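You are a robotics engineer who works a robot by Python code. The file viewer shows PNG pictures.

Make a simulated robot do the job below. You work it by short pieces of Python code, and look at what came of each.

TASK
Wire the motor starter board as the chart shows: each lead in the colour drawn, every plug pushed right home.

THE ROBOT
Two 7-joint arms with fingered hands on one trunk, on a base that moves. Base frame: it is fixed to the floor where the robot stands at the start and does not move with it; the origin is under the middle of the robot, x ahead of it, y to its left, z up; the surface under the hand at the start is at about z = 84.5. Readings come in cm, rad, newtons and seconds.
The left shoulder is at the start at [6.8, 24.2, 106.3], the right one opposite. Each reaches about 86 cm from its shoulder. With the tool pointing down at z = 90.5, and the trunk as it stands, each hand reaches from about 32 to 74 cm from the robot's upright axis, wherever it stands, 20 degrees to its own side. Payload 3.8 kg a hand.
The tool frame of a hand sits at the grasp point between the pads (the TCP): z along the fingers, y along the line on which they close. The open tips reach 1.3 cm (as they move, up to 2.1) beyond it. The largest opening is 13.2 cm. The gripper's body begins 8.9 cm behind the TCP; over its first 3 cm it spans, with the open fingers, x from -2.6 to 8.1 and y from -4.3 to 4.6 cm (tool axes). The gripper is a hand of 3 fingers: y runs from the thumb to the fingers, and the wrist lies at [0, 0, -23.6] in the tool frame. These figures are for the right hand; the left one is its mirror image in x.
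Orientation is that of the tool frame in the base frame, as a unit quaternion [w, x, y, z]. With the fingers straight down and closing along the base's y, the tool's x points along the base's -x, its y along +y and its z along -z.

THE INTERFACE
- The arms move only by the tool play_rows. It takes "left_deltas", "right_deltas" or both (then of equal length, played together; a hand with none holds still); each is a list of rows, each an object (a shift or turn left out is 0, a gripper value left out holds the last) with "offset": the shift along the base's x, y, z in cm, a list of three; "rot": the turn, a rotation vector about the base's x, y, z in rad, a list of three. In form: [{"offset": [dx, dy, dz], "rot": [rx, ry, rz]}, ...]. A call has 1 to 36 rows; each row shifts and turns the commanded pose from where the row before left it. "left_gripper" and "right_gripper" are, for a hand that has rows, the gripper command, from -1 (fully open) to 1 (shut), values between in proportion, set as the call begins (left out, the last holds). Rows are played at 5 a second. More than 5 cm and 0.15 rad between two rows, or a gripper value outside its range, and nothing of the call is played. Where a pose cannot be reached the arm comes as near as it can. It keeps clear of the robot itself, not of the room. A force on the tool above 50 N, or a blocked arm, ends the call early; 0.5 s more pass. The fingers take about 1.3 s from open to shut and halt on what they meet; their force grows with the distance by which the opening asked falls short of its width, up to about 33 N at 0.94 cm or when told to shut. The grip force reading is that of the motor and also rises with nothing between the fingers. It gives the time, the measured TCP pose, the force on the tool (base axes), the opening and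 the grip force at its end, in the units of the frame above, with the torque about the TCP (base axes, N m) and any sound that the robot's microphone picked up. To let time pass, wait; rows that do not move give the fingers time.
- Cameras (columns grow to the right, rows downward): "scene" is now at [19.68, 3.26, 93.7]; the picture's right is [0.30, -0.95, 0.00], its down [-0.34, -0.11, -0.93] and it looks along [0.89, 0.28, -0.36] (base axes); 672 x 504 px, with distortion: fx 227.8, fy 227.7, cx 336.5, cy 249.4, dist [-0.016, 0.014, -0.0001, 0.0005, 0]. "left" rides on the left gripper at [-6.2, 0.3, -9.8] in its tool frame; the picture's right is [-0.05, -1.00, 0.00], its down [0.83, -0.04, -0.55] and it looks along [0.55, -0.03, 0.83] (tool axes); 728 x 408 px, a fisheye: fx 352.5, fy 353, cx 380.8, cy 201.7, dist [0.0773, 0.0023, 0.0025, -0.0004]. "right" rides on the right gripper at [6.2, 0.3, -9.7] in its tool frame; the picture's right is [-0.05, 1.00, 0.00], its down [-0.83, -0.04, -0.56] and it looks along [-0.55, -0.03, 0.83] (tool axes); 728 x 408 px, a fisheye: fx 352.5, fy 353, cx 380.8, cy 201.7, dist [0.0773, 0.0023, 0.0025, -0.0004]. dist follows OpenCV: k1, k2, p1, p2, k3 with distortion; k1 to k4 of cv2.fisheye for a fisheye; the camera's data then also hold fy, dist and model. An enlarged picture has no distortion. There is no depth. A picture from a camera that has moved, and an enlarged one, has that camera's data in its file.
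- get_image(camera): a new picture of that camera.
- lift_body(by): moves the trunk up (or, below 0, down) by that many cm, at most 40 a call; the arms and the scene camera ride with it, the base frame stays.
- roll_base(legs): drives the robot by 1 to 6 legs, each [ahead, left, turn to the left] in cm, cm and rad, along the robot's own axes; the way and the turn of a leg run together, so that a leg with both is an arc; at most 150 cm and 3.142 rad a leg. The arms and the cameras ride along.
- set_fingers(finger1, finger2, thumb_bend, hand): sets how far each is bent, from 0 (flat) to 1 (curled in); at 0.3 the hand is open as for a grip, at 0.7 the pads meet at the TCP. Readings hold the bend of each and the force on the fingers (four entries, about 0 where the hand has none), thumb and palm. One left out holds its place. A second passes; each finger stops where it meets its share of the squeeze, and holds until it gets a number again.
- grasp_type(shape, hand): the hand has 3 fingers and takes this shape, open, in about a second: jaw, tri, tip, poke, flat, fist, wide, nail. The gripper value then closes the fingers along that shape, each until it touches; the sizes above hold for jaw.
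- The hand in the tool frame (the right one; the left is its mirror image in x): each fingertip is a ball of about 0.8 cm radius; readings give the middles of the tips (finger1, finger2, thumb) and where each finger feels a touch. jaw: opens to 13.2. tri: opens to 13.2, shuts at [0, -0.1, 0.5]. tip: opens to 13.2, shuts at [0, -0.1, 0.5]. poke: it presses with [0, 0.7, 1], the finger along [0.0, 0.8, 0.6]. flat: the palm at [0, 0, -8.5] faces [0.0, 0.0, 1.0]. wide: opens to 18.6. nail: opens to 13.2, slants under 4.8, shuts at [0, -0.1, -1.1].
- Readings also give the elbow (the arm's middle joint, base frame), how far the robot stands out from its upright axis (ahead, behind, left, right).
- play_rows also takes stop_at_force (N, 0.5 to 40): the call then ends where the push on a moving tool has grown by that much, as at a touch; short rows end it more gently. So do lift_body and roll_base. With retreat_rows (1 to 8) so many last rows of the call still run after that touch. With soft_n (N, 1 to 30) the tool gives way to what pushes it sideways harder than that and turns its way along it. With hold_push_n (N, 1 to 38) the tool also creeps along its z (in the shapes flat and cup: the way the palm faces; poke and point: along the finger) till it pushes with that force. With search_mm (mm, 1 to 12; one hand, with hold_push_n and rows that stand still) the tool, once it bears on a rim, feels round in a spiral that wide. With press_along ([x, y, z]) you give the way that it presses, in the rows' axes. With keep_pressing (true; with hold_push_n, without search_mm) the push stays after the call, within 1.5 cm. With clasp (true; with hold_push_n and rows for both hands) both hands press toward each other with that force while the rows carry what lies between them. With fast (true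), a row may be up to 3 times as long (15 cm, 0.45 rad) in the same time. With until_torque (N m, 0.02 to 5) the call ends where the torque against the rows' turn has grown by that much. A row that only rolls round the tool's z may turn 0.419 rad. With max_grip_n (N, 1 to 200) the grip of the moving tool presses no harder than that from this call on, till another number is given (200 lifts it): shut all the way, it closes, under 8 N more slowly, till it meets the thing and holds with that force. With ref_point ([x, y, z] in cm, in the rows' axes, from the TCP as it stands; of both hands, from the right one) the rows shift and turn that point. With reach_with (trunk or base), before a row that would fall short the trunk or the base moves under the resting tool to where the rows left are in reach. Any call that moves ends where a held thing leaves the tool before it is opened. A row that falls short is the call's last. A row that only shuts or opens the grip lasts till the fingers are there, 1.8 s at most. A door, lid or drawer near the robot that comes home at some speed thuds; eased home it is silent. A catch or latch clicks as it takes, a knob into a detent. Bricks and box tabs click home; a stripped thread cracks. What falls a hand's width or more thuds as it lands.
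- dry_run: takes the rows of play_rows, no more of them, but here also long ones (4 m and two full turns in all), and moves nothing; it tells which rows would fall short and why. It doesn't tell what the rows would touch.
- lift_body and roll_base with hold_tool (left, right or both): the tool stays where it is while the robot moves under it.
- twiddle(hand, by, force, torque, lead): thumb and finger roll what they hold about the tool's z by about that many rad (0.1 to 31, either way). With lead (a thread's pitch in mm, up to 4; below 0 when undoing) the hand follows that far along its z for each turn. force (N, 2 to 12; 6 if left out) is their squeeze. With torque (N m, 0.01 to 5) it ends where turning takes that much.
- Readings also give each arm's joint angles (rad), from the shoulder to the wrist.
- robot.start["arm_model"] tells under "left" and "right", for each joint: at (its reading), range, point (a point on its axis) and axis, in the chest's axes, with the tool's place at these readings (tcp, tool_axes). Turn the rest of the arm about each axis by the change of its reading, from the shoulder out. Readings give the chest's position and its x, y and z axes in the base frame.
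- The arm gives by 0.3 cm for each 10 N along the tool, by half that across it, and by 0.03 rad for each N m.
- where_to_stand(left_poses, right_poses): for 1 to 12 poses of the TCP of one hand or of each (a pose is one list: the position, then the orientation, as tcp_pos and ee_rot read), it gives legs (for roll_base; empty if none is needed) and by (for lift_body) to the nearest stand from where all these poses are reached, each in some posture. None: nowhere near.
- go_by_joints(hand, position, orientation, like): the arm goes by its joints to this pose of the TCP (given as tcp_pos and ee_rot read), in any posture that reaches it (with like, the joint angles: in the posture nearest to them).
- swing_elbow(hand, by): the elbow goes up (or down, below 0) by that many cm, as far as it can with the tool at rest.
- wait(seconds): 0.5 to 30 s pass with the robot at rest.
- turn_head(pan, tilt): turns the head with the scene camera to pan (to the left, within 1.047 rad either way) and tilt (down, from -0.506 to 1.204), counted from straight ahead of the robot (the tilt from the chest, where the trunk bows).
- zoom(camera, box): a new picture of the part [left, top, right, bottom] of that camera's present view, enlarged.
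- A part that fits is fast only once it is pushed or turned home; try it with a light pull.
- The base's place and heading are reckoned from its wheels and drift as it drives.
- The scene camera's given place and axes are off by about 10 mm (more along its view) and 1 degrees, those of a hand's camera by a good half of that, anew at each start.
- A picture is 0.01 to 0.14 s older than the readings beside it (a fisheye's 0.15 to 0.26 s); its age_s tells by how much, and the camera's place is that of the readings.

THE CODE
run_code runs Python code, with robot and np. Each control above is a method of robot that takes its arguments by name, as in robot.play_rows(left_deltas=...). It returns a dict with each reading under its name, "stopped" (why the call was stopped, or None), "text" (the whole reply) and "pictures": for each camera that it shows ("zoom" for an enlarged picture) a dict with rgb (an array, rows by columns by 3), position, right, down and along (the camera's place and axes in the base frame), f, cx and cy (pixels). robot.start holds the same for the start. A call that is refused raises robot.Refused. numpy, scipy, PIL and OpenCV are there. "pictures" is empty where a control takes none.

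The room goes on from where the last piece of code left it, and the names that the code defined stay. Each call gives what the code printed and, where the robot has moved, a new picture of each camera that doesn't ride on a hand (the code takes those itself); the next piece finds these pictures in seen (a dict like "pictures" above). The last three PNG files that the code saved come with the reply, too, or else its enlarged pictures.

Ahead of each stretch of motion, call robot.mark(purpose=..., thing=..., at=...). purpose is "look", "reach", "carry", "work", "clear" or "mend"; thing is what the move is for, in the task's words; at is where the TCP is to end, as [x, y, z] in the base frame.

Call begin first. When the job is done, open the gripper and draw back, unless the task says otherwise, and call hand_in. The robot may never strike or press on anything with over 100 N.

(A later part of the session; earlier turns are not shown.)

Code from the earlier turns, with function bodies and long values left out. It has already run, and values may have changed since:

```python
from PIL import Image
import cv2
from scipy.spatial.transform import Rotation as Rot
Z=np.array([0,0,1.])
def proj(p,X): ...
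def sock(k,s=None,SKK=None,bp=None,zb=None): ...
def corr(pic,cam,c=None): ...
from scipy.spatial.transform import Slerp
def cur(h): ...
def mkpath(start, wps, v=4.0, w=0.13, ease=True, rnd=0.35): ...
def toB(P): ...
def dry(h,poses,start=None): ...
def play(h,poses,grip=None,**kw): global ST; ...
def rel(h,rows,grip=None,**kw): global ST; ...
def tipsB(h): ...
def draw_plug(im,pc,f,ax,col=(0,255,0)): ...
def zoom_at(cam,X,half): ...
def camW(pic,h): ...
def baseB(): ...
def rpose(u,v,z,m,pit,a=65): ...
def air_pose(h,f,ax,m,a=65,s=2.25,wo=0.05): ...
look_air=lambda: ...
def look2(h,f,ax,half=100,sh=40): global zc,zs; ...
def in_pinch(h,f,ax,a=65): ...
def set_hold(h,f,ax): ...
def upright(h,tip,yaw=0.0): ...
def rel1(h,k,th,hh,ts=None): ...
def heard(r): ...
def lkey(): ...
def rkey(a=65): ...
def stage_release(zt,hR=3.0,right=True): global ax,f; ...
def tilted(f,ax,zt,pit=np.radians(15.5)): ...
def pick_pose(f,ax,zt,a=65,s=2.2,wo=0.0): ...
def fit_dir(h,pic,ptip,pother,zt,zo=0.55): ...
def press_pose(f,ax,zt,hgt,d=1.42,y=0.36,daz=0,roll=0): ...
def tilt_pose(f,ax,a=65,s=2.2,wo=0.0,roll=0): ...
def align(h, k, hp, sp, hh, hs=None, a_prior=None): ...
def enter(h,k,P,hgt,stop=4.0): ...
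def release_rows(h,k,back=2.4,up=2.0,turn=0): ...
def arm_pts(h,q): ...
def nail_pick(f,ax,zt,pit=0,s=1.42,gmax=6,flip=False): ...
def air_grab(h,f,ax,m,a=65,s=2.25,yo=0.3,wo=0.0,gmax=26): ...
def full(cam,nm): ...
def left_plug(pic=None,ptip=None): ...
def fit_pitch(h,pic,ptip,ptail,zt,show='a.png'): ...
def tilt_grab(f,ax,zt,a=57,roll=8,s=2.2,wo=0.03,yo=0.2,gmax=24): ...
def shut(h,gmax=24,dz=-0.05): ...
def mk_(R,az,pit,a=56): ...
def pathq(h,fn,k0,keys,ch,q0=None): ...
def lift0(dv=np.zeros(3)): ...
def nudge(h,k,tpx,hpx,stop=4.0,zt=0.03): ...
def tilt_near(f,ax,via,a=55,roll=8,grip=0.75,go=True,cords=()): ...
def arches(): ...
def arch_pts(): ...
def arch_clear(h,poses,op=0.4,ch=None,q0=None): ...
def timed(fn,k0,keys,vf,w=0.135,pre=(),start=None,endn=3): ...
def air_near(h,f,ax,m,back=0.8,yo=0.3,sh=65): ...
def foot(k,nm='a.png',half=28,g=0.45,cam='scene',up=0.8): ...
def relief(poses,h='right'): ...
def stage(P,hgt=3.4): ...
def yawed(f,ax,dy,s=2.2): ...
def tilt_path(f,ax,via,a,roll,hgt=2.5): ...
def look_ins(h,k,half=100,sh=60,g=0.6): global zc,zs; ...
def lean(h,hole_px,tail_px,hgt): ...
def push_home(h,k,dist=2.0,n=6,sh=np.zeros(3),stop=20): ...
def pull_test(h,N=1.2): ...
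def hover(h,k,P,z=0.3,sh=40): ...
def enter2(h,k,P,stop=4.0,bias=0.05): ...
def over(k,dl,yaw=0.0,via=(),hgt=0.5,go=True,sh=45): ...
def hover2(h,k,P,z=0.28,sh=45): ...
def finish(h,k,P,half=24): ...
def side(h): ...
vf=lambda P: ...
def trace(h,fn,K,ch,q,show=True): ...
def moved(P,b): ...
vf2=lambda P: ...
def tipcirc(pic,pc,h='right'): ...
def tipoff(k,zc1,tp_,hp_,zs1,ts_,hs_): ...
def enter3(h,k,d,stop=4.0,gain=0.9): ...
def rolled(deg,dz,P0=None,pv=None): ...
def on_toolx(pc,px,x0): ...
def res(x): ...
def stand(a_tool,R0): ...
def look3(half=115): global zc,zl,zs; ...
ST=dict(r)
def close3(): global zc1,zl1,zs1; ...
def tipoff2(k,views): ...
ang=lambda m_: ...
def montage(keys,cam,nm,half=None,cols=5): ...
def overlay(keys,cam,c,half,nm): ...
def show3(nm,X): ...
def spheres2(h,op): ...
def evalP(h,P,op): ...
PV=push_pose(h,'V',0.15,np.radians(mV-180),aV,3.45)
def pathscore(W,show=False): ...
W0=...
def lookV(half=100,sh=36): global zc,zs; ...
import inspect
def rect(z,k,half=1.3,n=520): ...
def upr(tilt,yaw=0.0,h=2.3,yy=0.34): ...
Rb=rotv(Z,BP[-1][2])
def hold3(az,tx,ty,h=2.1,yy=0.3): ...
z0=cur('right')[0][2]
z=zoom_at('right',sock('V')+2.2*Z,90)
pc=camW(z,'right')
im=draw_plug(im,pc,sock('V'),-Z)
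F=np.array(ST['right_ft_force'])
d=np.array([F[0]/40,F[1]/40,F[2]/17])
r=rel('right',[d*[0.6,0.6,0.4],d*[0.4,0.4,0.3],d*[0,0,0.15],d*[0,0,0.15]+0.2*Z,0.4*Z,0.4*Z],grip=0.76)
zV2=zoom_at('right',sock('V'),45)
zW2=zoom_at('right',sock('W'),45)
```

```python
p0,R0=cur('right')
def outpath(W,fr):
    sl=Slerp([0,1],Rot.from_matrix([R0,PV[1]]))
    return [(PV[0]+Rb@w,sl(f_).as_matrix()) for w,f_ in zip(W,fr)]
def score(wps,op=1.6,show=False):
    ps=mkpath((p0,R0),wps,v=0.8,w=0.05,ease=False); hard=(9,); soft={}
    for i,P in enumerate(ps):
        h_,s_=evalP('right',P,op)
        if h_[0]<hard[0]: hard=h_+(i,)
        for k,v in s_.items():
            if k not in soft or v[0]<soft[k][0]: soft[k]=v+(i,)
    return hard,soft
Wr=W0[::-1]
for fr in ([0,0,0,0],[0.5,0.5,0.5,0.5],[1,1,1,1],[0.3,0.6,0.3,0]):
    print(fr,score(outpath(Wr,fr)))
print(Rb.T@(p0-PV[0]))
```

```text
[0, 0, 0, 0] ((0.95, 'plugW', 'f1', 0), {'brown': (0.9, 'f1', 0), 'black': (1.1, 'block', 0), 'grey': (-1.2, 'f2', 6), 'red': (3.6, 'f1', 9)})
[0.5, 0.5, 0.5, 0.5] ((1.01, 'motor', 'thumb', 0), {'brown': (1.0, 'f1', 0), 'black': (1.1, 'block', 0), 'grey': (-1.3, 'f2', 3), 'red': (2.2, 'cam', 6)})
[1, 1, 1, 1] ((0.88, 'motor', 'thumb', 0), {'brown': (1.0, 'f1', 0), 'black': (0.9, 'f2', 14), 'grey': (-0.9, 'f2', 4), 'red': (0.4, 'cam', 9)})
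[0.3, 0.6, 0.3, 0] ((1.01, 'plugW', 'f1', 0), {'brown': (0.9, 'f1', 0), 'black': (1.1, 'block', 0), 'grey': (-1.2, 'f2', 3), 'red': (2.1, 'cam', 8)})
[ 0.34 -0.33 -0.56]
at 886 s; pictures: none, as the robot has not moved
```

```python
def sc2(W,show=False):
    W=np.vstack([[0,0,0],W]); pts=np.vstack([np.linspace(a,b,6)[1:] for a,b in zip(W[:-1],W[1:])]); worst={}; hw=(9,)
    for d in pts:
        h1,s1=evalP('right',(p0+Rb@d,R0),1.6); hw=min(hw,h1)
        for k,v in s1.items(): worst[k]=min(worst.get(k,(9,)),v)
    sc=min(hw[0],0.9)*2+sum(min(v[0],c_)*w_ for v,w_,c_ in zip(worst.values(),(1,0.8,0.8,0.8),(0.7,0.7,0.7,1.5)))-0.004*np.linalg.norm(np.diff(W,axis=0),axis=1).sum()
    if show: print(round(sc,2),hw,worst)
    return sc
rng=np.random.default_rng(0)
W=np.array([[0.3,-0.5,2.5],[-1,-1.5,4.8],[-3,-5,6.5],[-6,-14,10]]); best=sc2(W,True)
import time; t0=time.time()
while time.time()-t0<40:
    Wn=W.copy(); i=rng.integers(3); Wn[i]+=rng.normal(size=3)*rng.choice([0.2,0.6])
    if rng.random()<0.3: Wn[:3]+=rng.normal(size=(3,3))*0.2
    s=sc2(Wn)
    if s>best: W,best=Wn,s
print(W); sc2(W,True); print(rkey(),lkey())
```

```text
2.66 (0.65, 'plugW', 'f1') {'brown': (-0.4, 'f1'), 'black': (0.8, 'f2'), 'grey': (0.1, 'f2'), 'red': (4.0, 'cam')}
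[[  0.48  -0.11   0.86]
 [ -3.01   0.47   3.69]
 [ -4.22  -5.52   6.24]
 [ -6.   -14.    10.  ]]
3.95 (0.63, 'motor', 'thumb') {'brown': (0.7, 'f1'), 'black': (0.8, 'block'), 'grey': (0.4, 'f2'), 'red': (1.8, 'cam')}
[ 53.29 -11.61  87.48 181.51  80.38] [ 40.11  26.16 112.07 -18.27  15.06]
at 886 s; pictures: none, as the robot has not moved
```

```python
wps=[(p0+Rb@w,R0) for w in W]
print(score(wps))
poses=mkpath((p0,R0),wps[:3],v=1.6,rnd=0.25,ease=False)
poses+=mkpath(poses[-1],wps[3:],v=3.0,ease=True)
print(len(poses),dry('right',poses))
worst={}; hw=(9,)
for a,b in zip([(p0,R0)]+poses[:-1],poses):
    for t in (0.33,0.66,1):
        h1,s1=evalP('right',(a[0]+t*(b[0]-a[0]),R0),1.6); hw=min(hw,h1)
        for k,v in s1.items(): worst[k]=min(worst.get(k,(9,)),v)
print(hw,worst)
if hw[0]>0.3 and min(v[0] for v in worst.values())>0.1:
    robot.mark(purpose='clear',thing='motor starter board',at=list(map(float,poses[-1][0])))
    r=play('right',poses); print(heard(r))
    overlay(['W','V','U'],'scene',sock('V')+2*Z,30,'a.png')
    Image.fromarray(robot.get_image(camera='right')['pictures']['right']['rgb']).save('b.png')
```

```text
((0.66, 'plugW', 'f1', 3), {'brown': (0.7, 'f1', 0), 'black': (1.1, 'block', 0), 'grey': (0.4, 'palm', 0), 'red': (2.1, 'cam', 5)})
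13 every row is in reach
right fingertips at the last pose, as now bent (base frame): [[50.5, -12.2, 96.8], [52.1, -10.6, 97.6], [53.6, -13.8, 97.4]]
(0.64, 'plugW', 'f1') {'brown': (0.7, 'f1'), 'black': (1.0, 'block'), 'grey': (0.4, 'f2'), 'red': (2.1, 'cam')}
stopped: None t 889.1 err [ 0.14  0.25 -0.29] 0.004 F [0.3, 0.4, 0.1] w 1.56 q [ 2.43  1.02 -1.56  1.94  1.8  -1.23 -0.91] elbow [ 24.24 -55.95 122.59]
[]
at 889 s; pictures: scene, a.png, b.png
```

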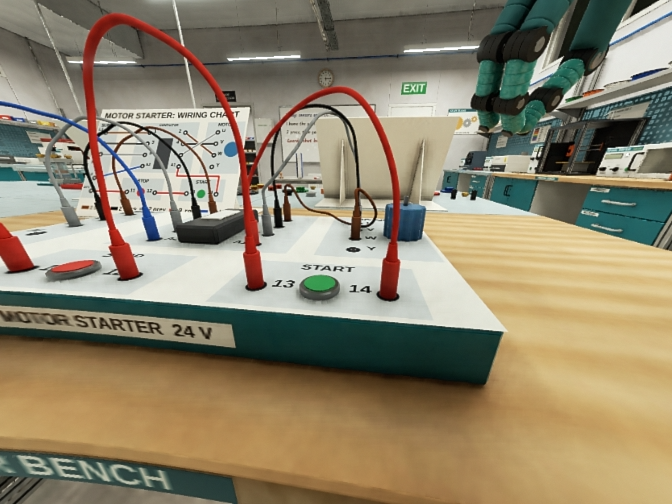

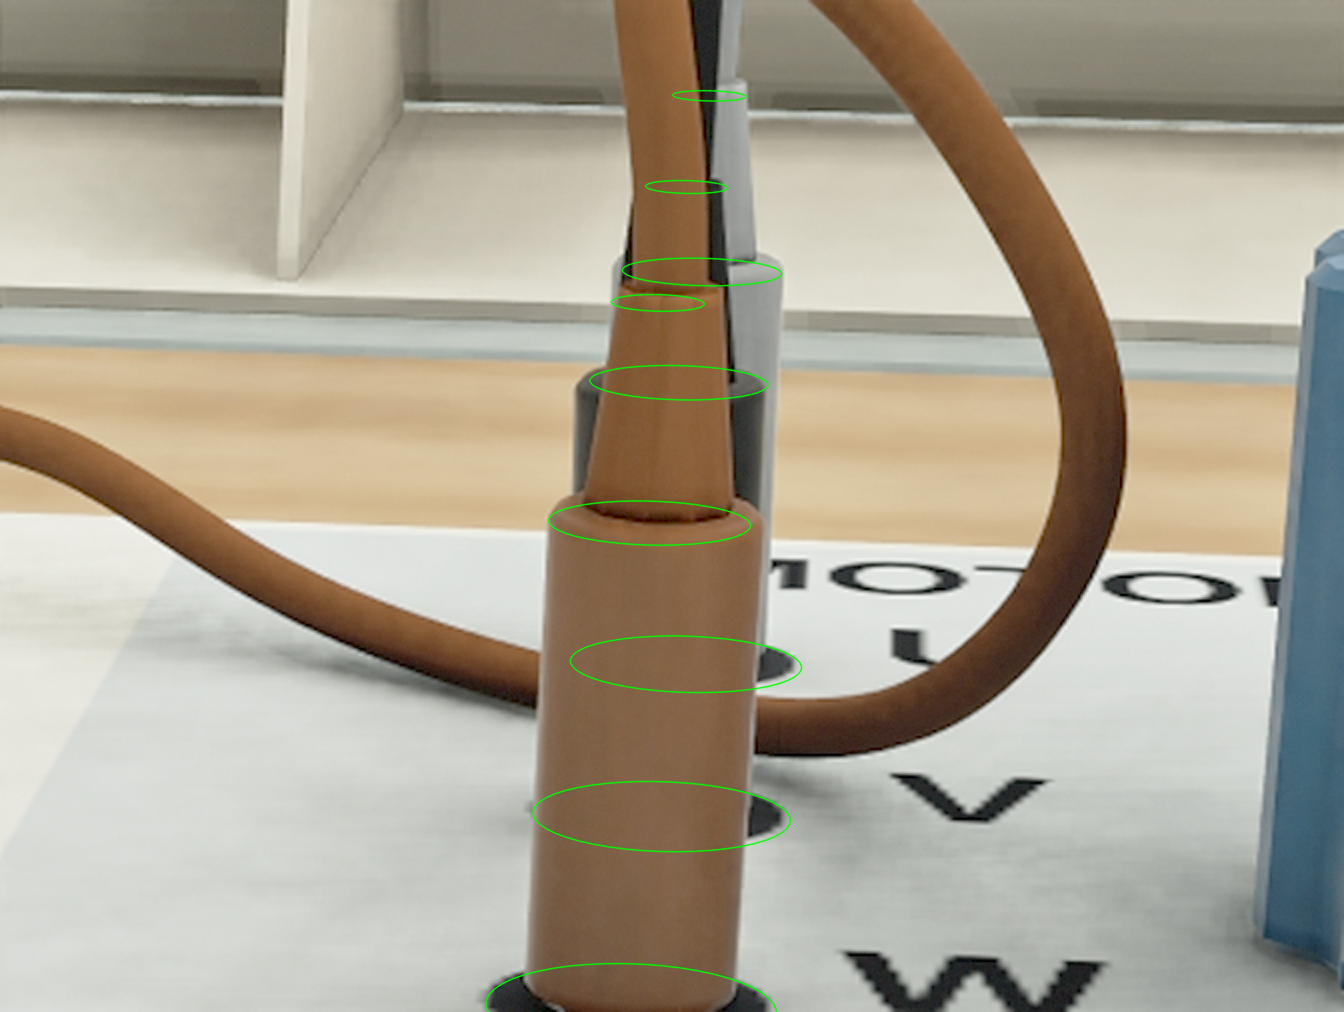

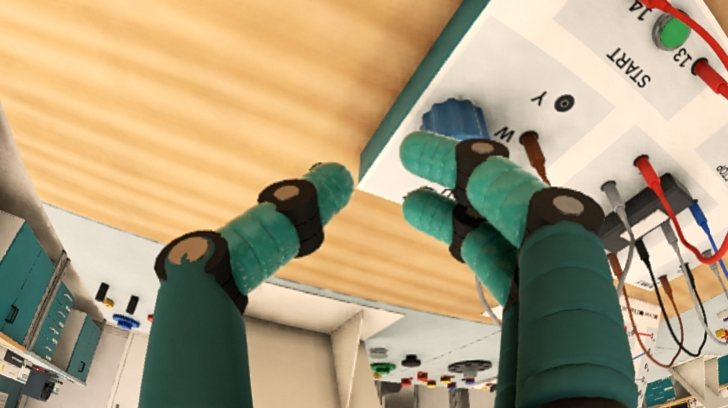

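```python
KEYS=['L1','L2','L3','0V','24V','1','3','5','A2','11','2','4','6','A1','12','U','V','W','13','14']
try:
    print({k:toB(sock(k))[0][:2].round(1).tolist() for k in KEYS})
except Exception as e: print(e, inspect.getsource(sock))
montage(KEYS,'scene','a.png')
montage(['W','2','4','6','A1','1','3','5','A2','13'],'right','b.png')
montage(['L1','L2','L3','0V','24V','5','A2','11','12','A1'],'left','c.png')
```

```text
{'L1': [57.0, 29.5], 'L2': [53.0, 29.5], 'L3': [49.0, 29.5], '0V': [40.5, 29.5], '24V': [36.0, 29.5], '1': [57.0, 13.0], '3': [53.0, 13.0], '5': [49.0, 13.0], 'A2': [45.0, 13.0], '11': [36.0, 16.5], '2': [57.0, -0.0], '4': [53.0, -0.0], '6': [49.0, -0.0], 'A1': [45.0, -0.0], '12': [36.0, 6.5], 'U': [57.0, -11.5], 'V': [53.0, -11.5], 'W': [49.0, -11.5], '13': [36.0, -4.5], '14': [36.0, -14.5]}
at 889 s; pictures: a.png, b.png, c.png
```

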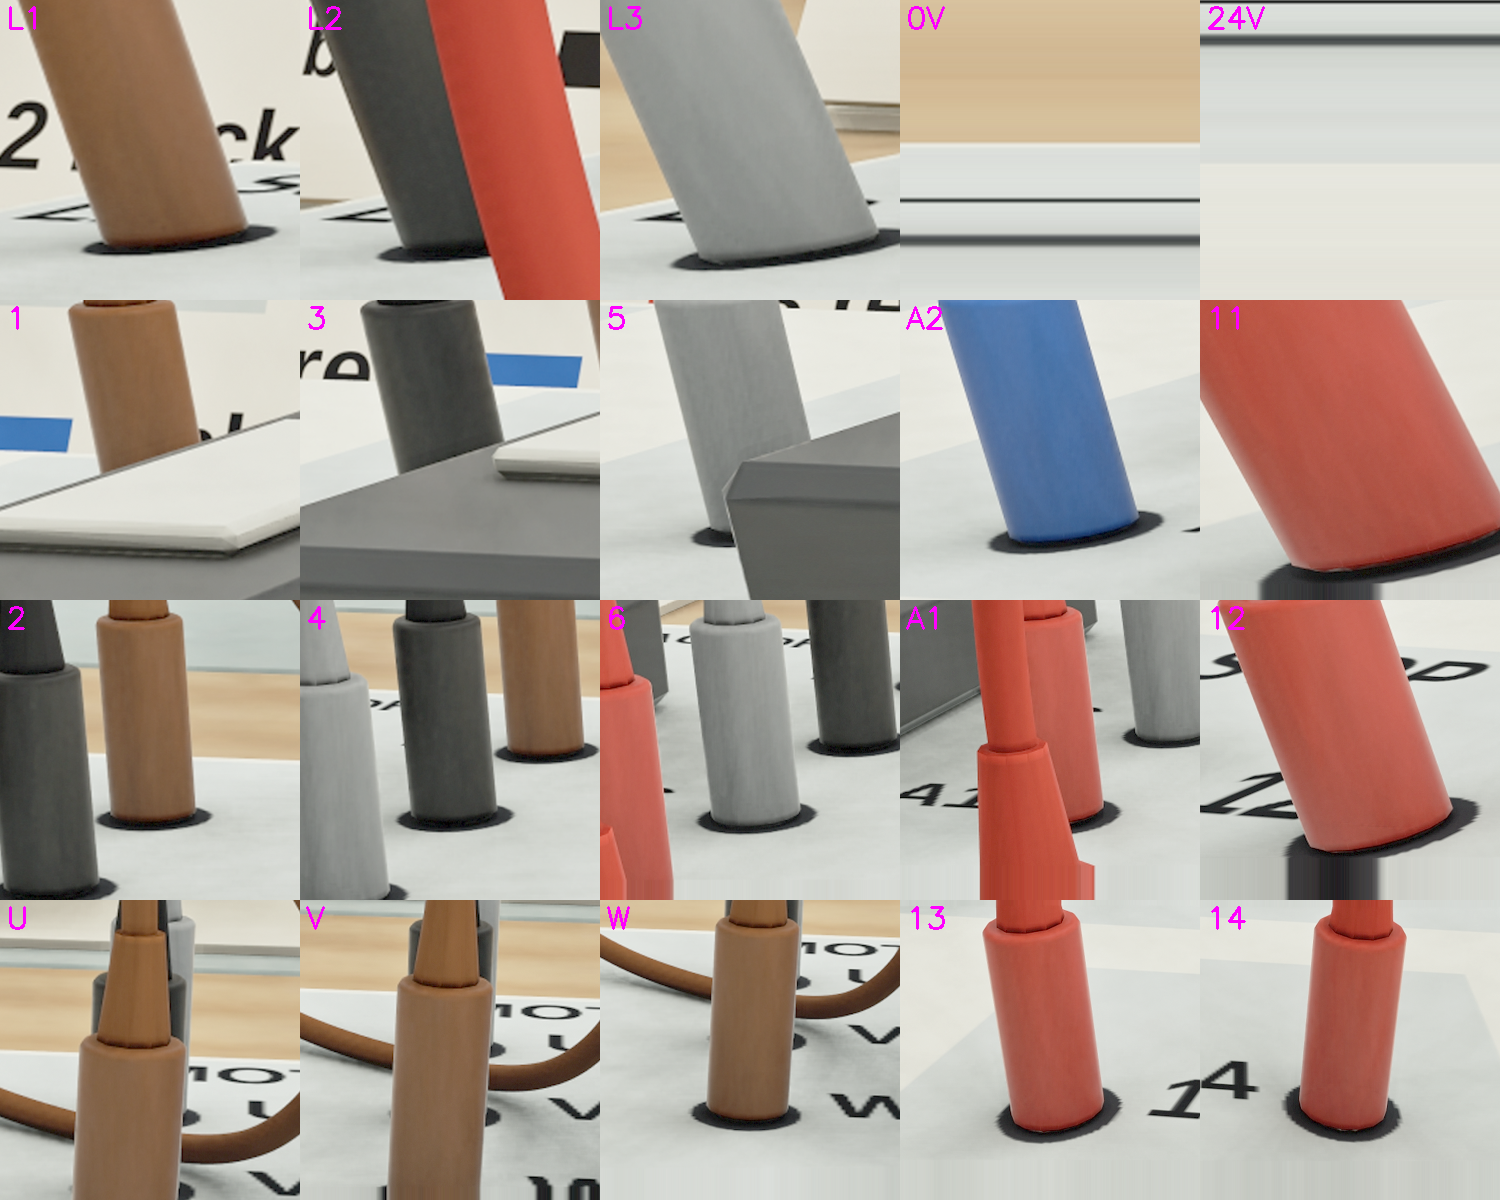

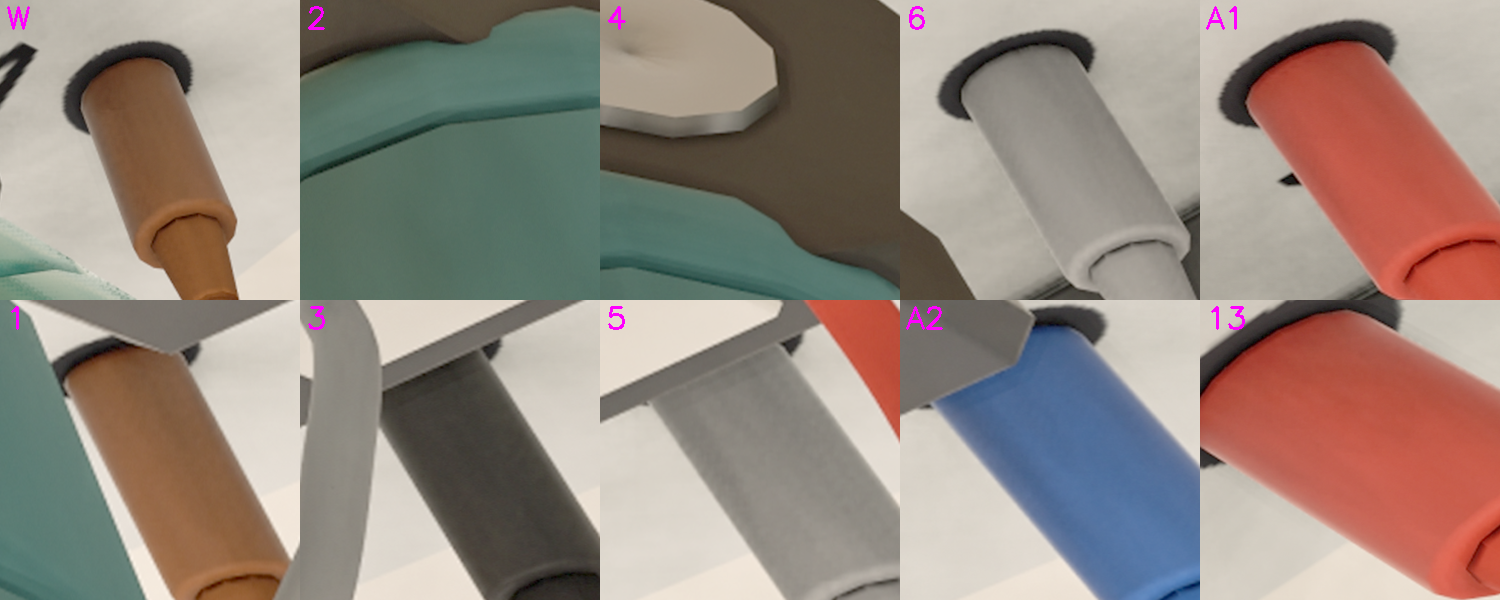

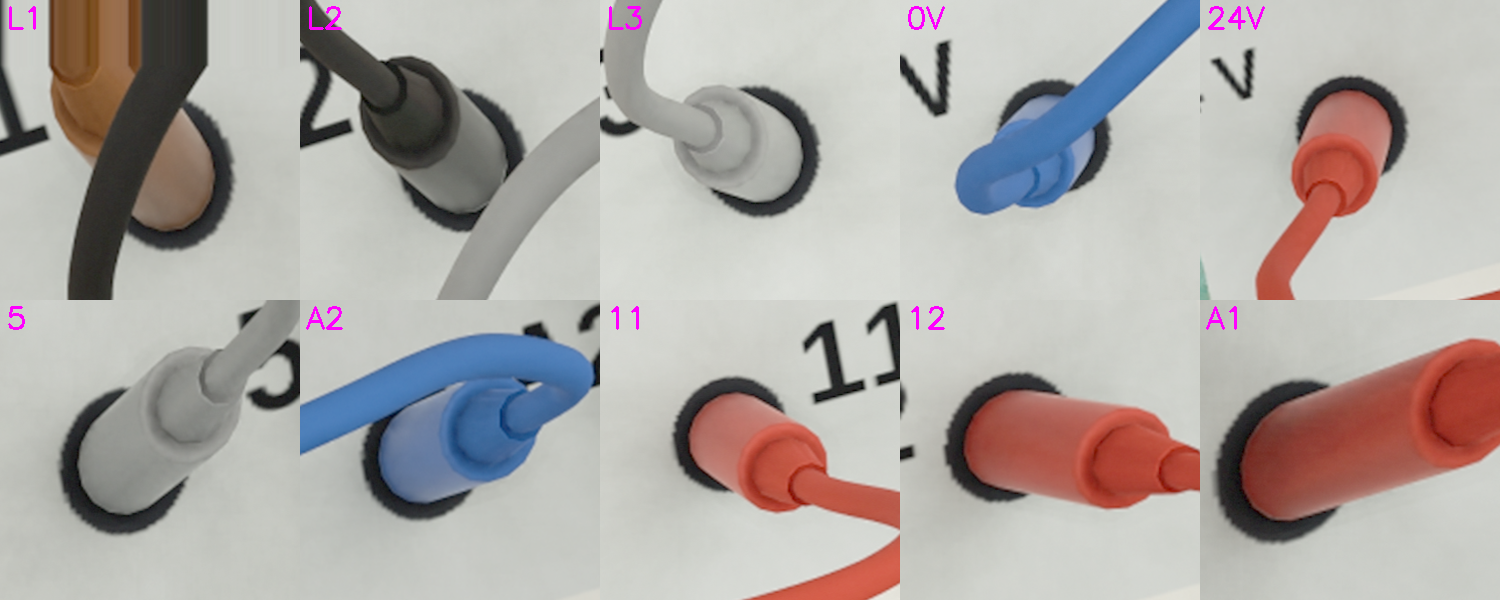

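```python
def uprect(k,cam='scene',sc=130):
    cp=robot.get_image(camera=cam)['pictures'][cam]['position']; dist=np.linalg.norm(sock(k)-np.array(cp))
    z=zoom_at(cam,sock(k)+2*Z,max(14,int(900/dist))); pc=corr(z,'scene') if cam=='scene' else camW(z,cam)
    d=sock(k)-pc['position']; d[2]=0; d/=np.linalg.norm(d); s=np.cross(d,Z)
    xs=np.arange(-1.15,1.15,1/sc); hs=np.arange(4.5,-0.6,-1/sc)
    G=sock(k)+hs[:,None,None]*Z+xs[None,:,None]*s
    px=proj(pc,G.reshape(-1,3)).reshape(len(hs),len(xs),2).astype(np.float32)
    im=cv2.remap(z['rgb'],px[...,0],px[...,1],cv2.INTER_CUBIC); im=(255*(im/255.)**0.5).astype(np.uint8).copy()
    for hh in (0,2.8,4.0):
        y=int(round((4.5-hh)*sc)); im[y,:45]=(0,200,0); im[y,-45:]=(0,200,0); im[y,::6]=(0,200,0)
    cv2.putText(im,k,(4,26),0,0.9,(255,0,255),2); return im
Image.fromarray(np.vstack([np.hstack([uprect(k) for k in ['1','3','5','A2','L1']]),np.hstack([uprect(k) for k in ['2','4','6','W','14']])])).save('a.png')
```

```text
at 889 s; pictures: a.png
```

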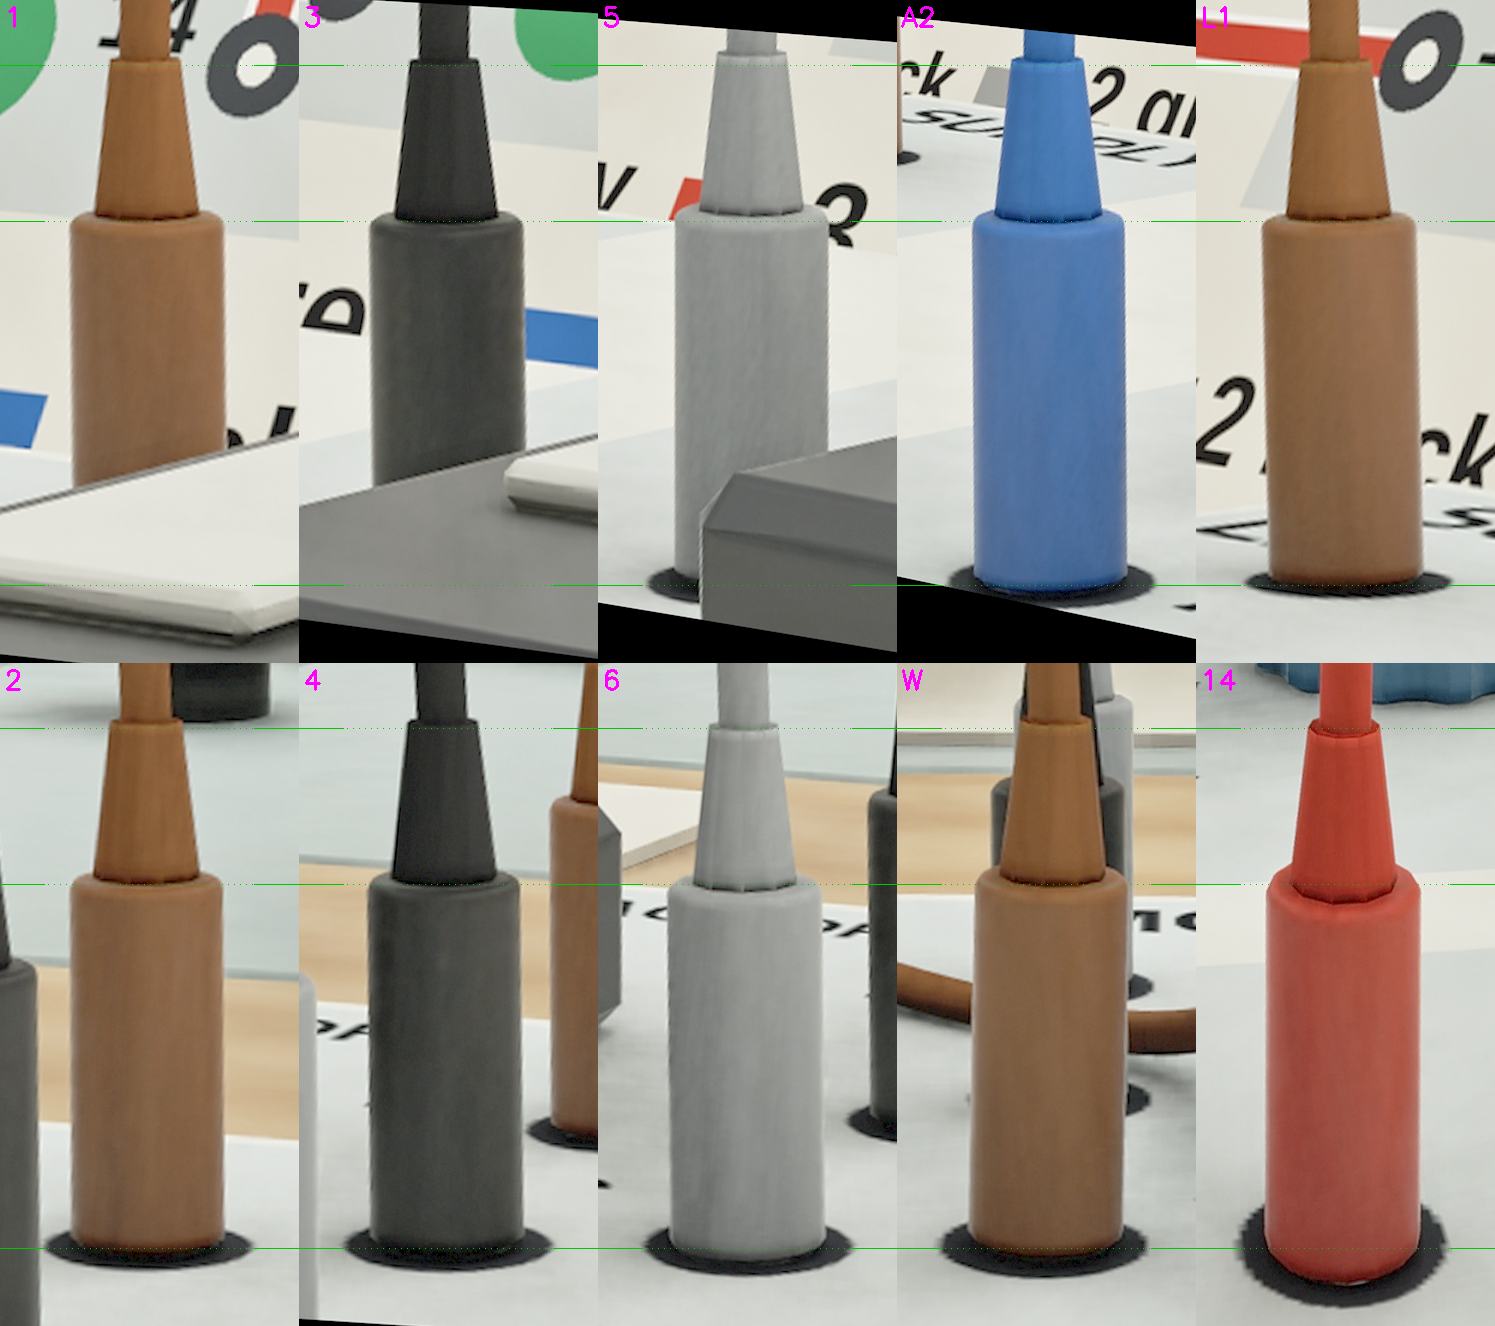

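```python
pr,Rr=cur('right'); pl,Rl=cur('left')
dr=Rb@np.array([-6,-6,7.]); dl=np.array([-2,6,2.])
st=np.array([0.08,0.16,0.2,0.2,0.18,0.12,0.06])
rr=[{'offset':[float(x) for x in dr*s]} for s in st]; rl=[{'offset':[float(x) for x in dl*s]} for s in st]
t=robot.dry_run(left_deltas=rl,right_deltas=rr)['text']; print(t)
print(evalP('right',(pr,Rr),13.2),evalP('right',(pr+dr*0.4,Rr),13.2))
if 'every row is in reach' in t:
    robot.mark(purpose='clear',thing='motor starter board',at=list(map(float,pr+dr)))
    r=robot.play_rows(left_deltas=rl,right_deltas=rr,left_gripper=-1,right_gripper=-1); ST=dict(r)
    print(r['stopped'],heard(r),r['left_tcp_pos'],r['right_tcp_pos'],r['left_gripper_width'],r['right_gripper_width'],r['left_ft_force'],r['right_ft_force'])
    Image.fromarray(robot.get_image(camera='left')['pictures']['left']['rgb']).save('b.png')
    Image.fromarray(robot.get_image(camera='right')['pictures']['right']['rgb']).save('c.png')
    z=robot.zoom(camera='scene',box=[65,100,265,230]); Image.fromarray(z['pictures']['zoom']['rgb']).save('a.png')
```

```text
every row is in reach
left fingertips at the last pose, as now bent (base frame): [[30.8, 43.4, 114.8], [28.5, 43.5, 114.2], [29.5, 39.7, 114.6]]
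right fingertips at the last pose, as now bent (base frame): [[46.4, -19.7, 103.9], [47.9, -18.0, 104.6], [49.5, -21.1, 104.4]]
((7.16, 'plug14', 'f1'), {'brown': (9.8, 'f2'), 'black': (11.5, 'f2'), 'grey': (9.4, 'f2'), 'red': (0.2, 'f1')}) ((9,), {'brown': (13.8, 'f2'), 'black': (14.8, 'f2'), 'grey': (12.7, 'f2'), 'red': (2.9, 'f2')})
None [] [29.8, 41.72, 113.36] [48.38, -19.89, 104.69] 13.16 13.09 [-1.0, -0.2, 0.0] [-0.4, -0.1, -0.6]
at 891 s; pictures: scene, b.png, c.png, a.png
```

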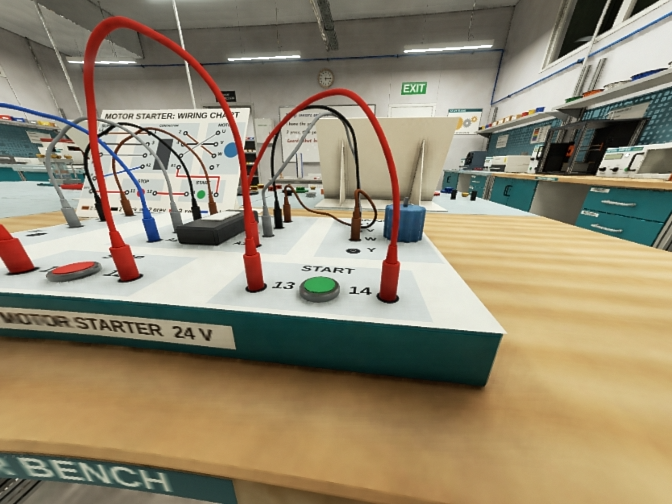

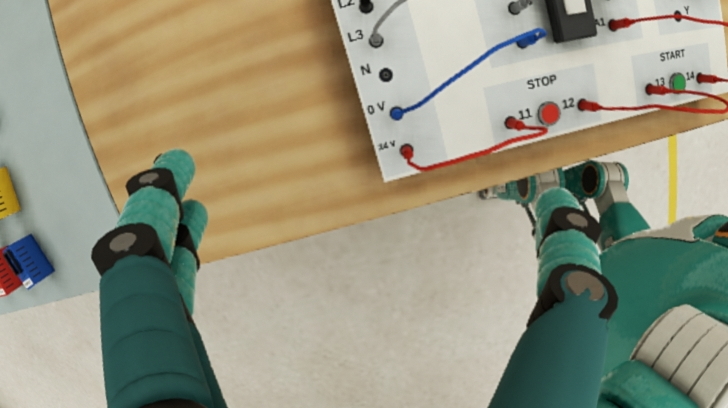

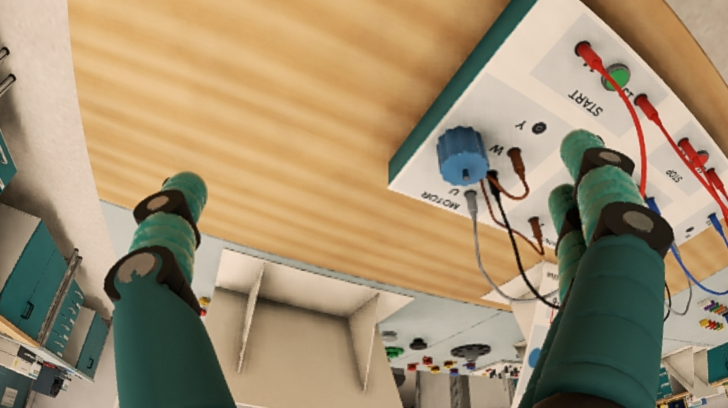

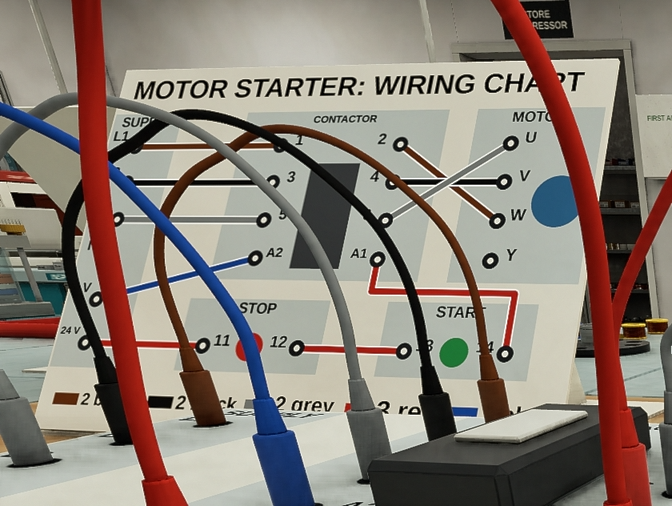

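```python
montage(['U','V','W','14','13'],'right','b.png')
overlay(['W','V','U'],'scene',sock('V')+2*Z,30,'a.png')
```

```text
at 891 s; pictures: b.png, a.png
```

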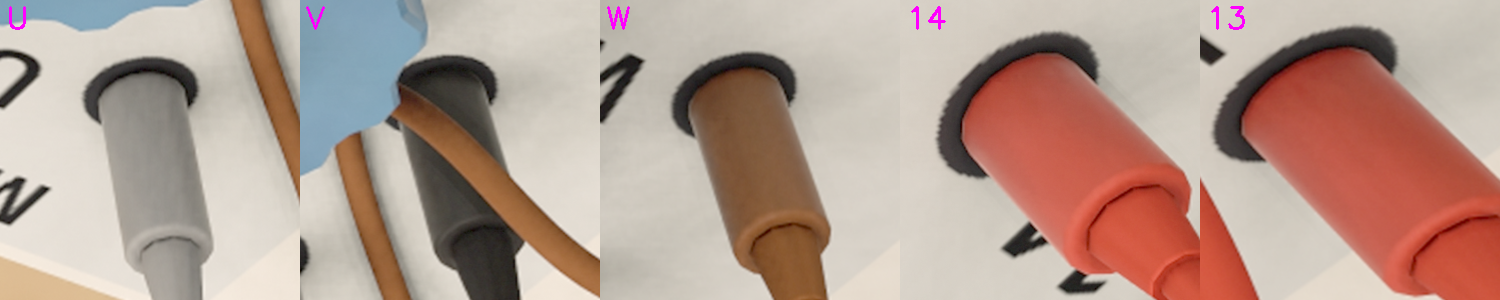

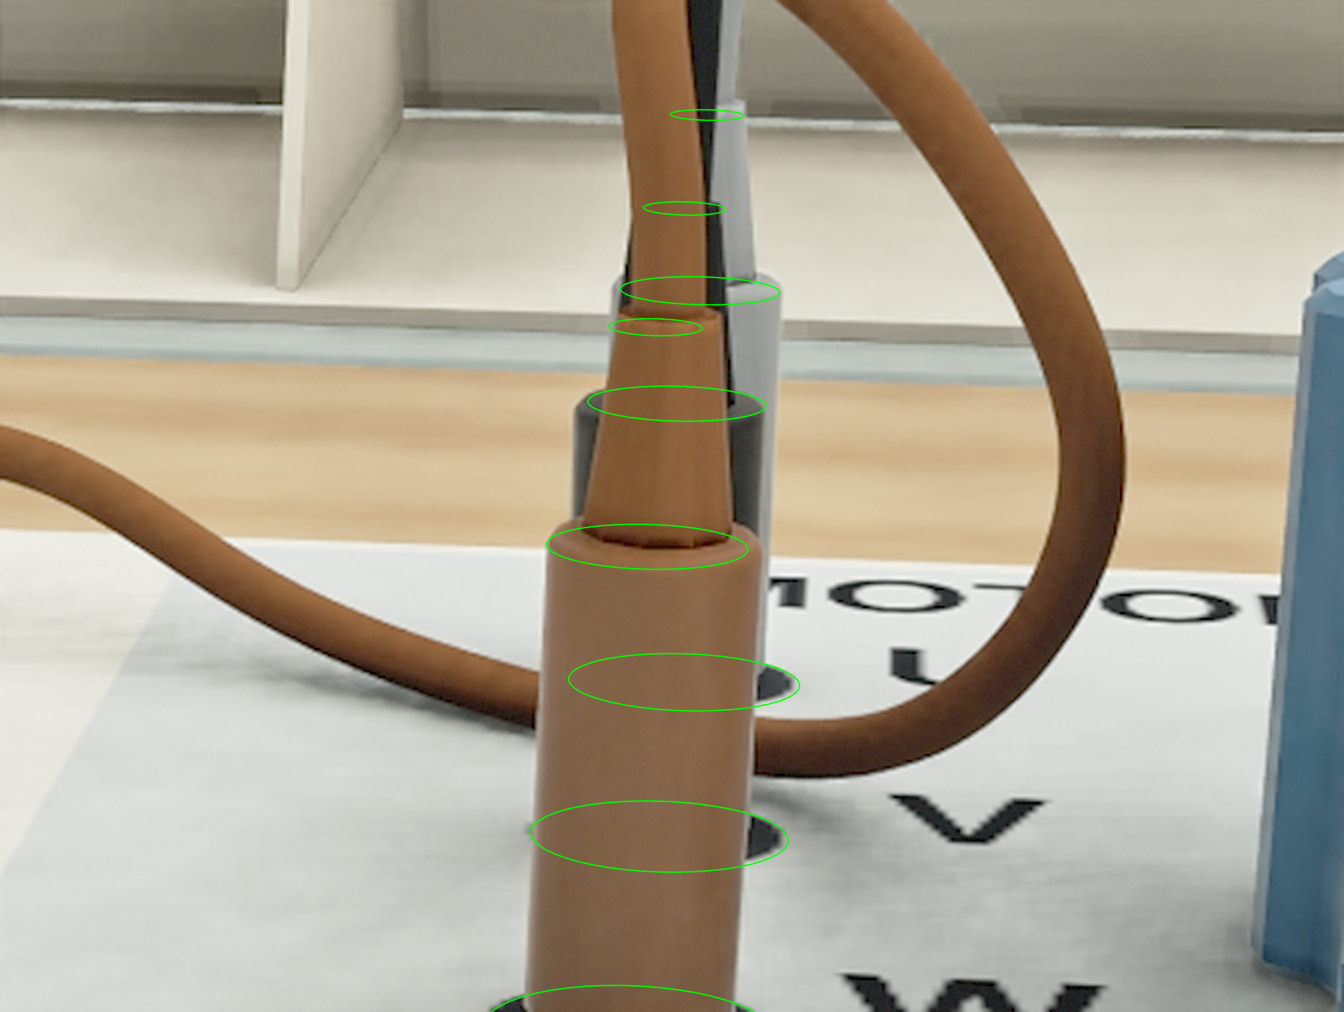

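Request:
hand_in()

```text
Handed in.
```

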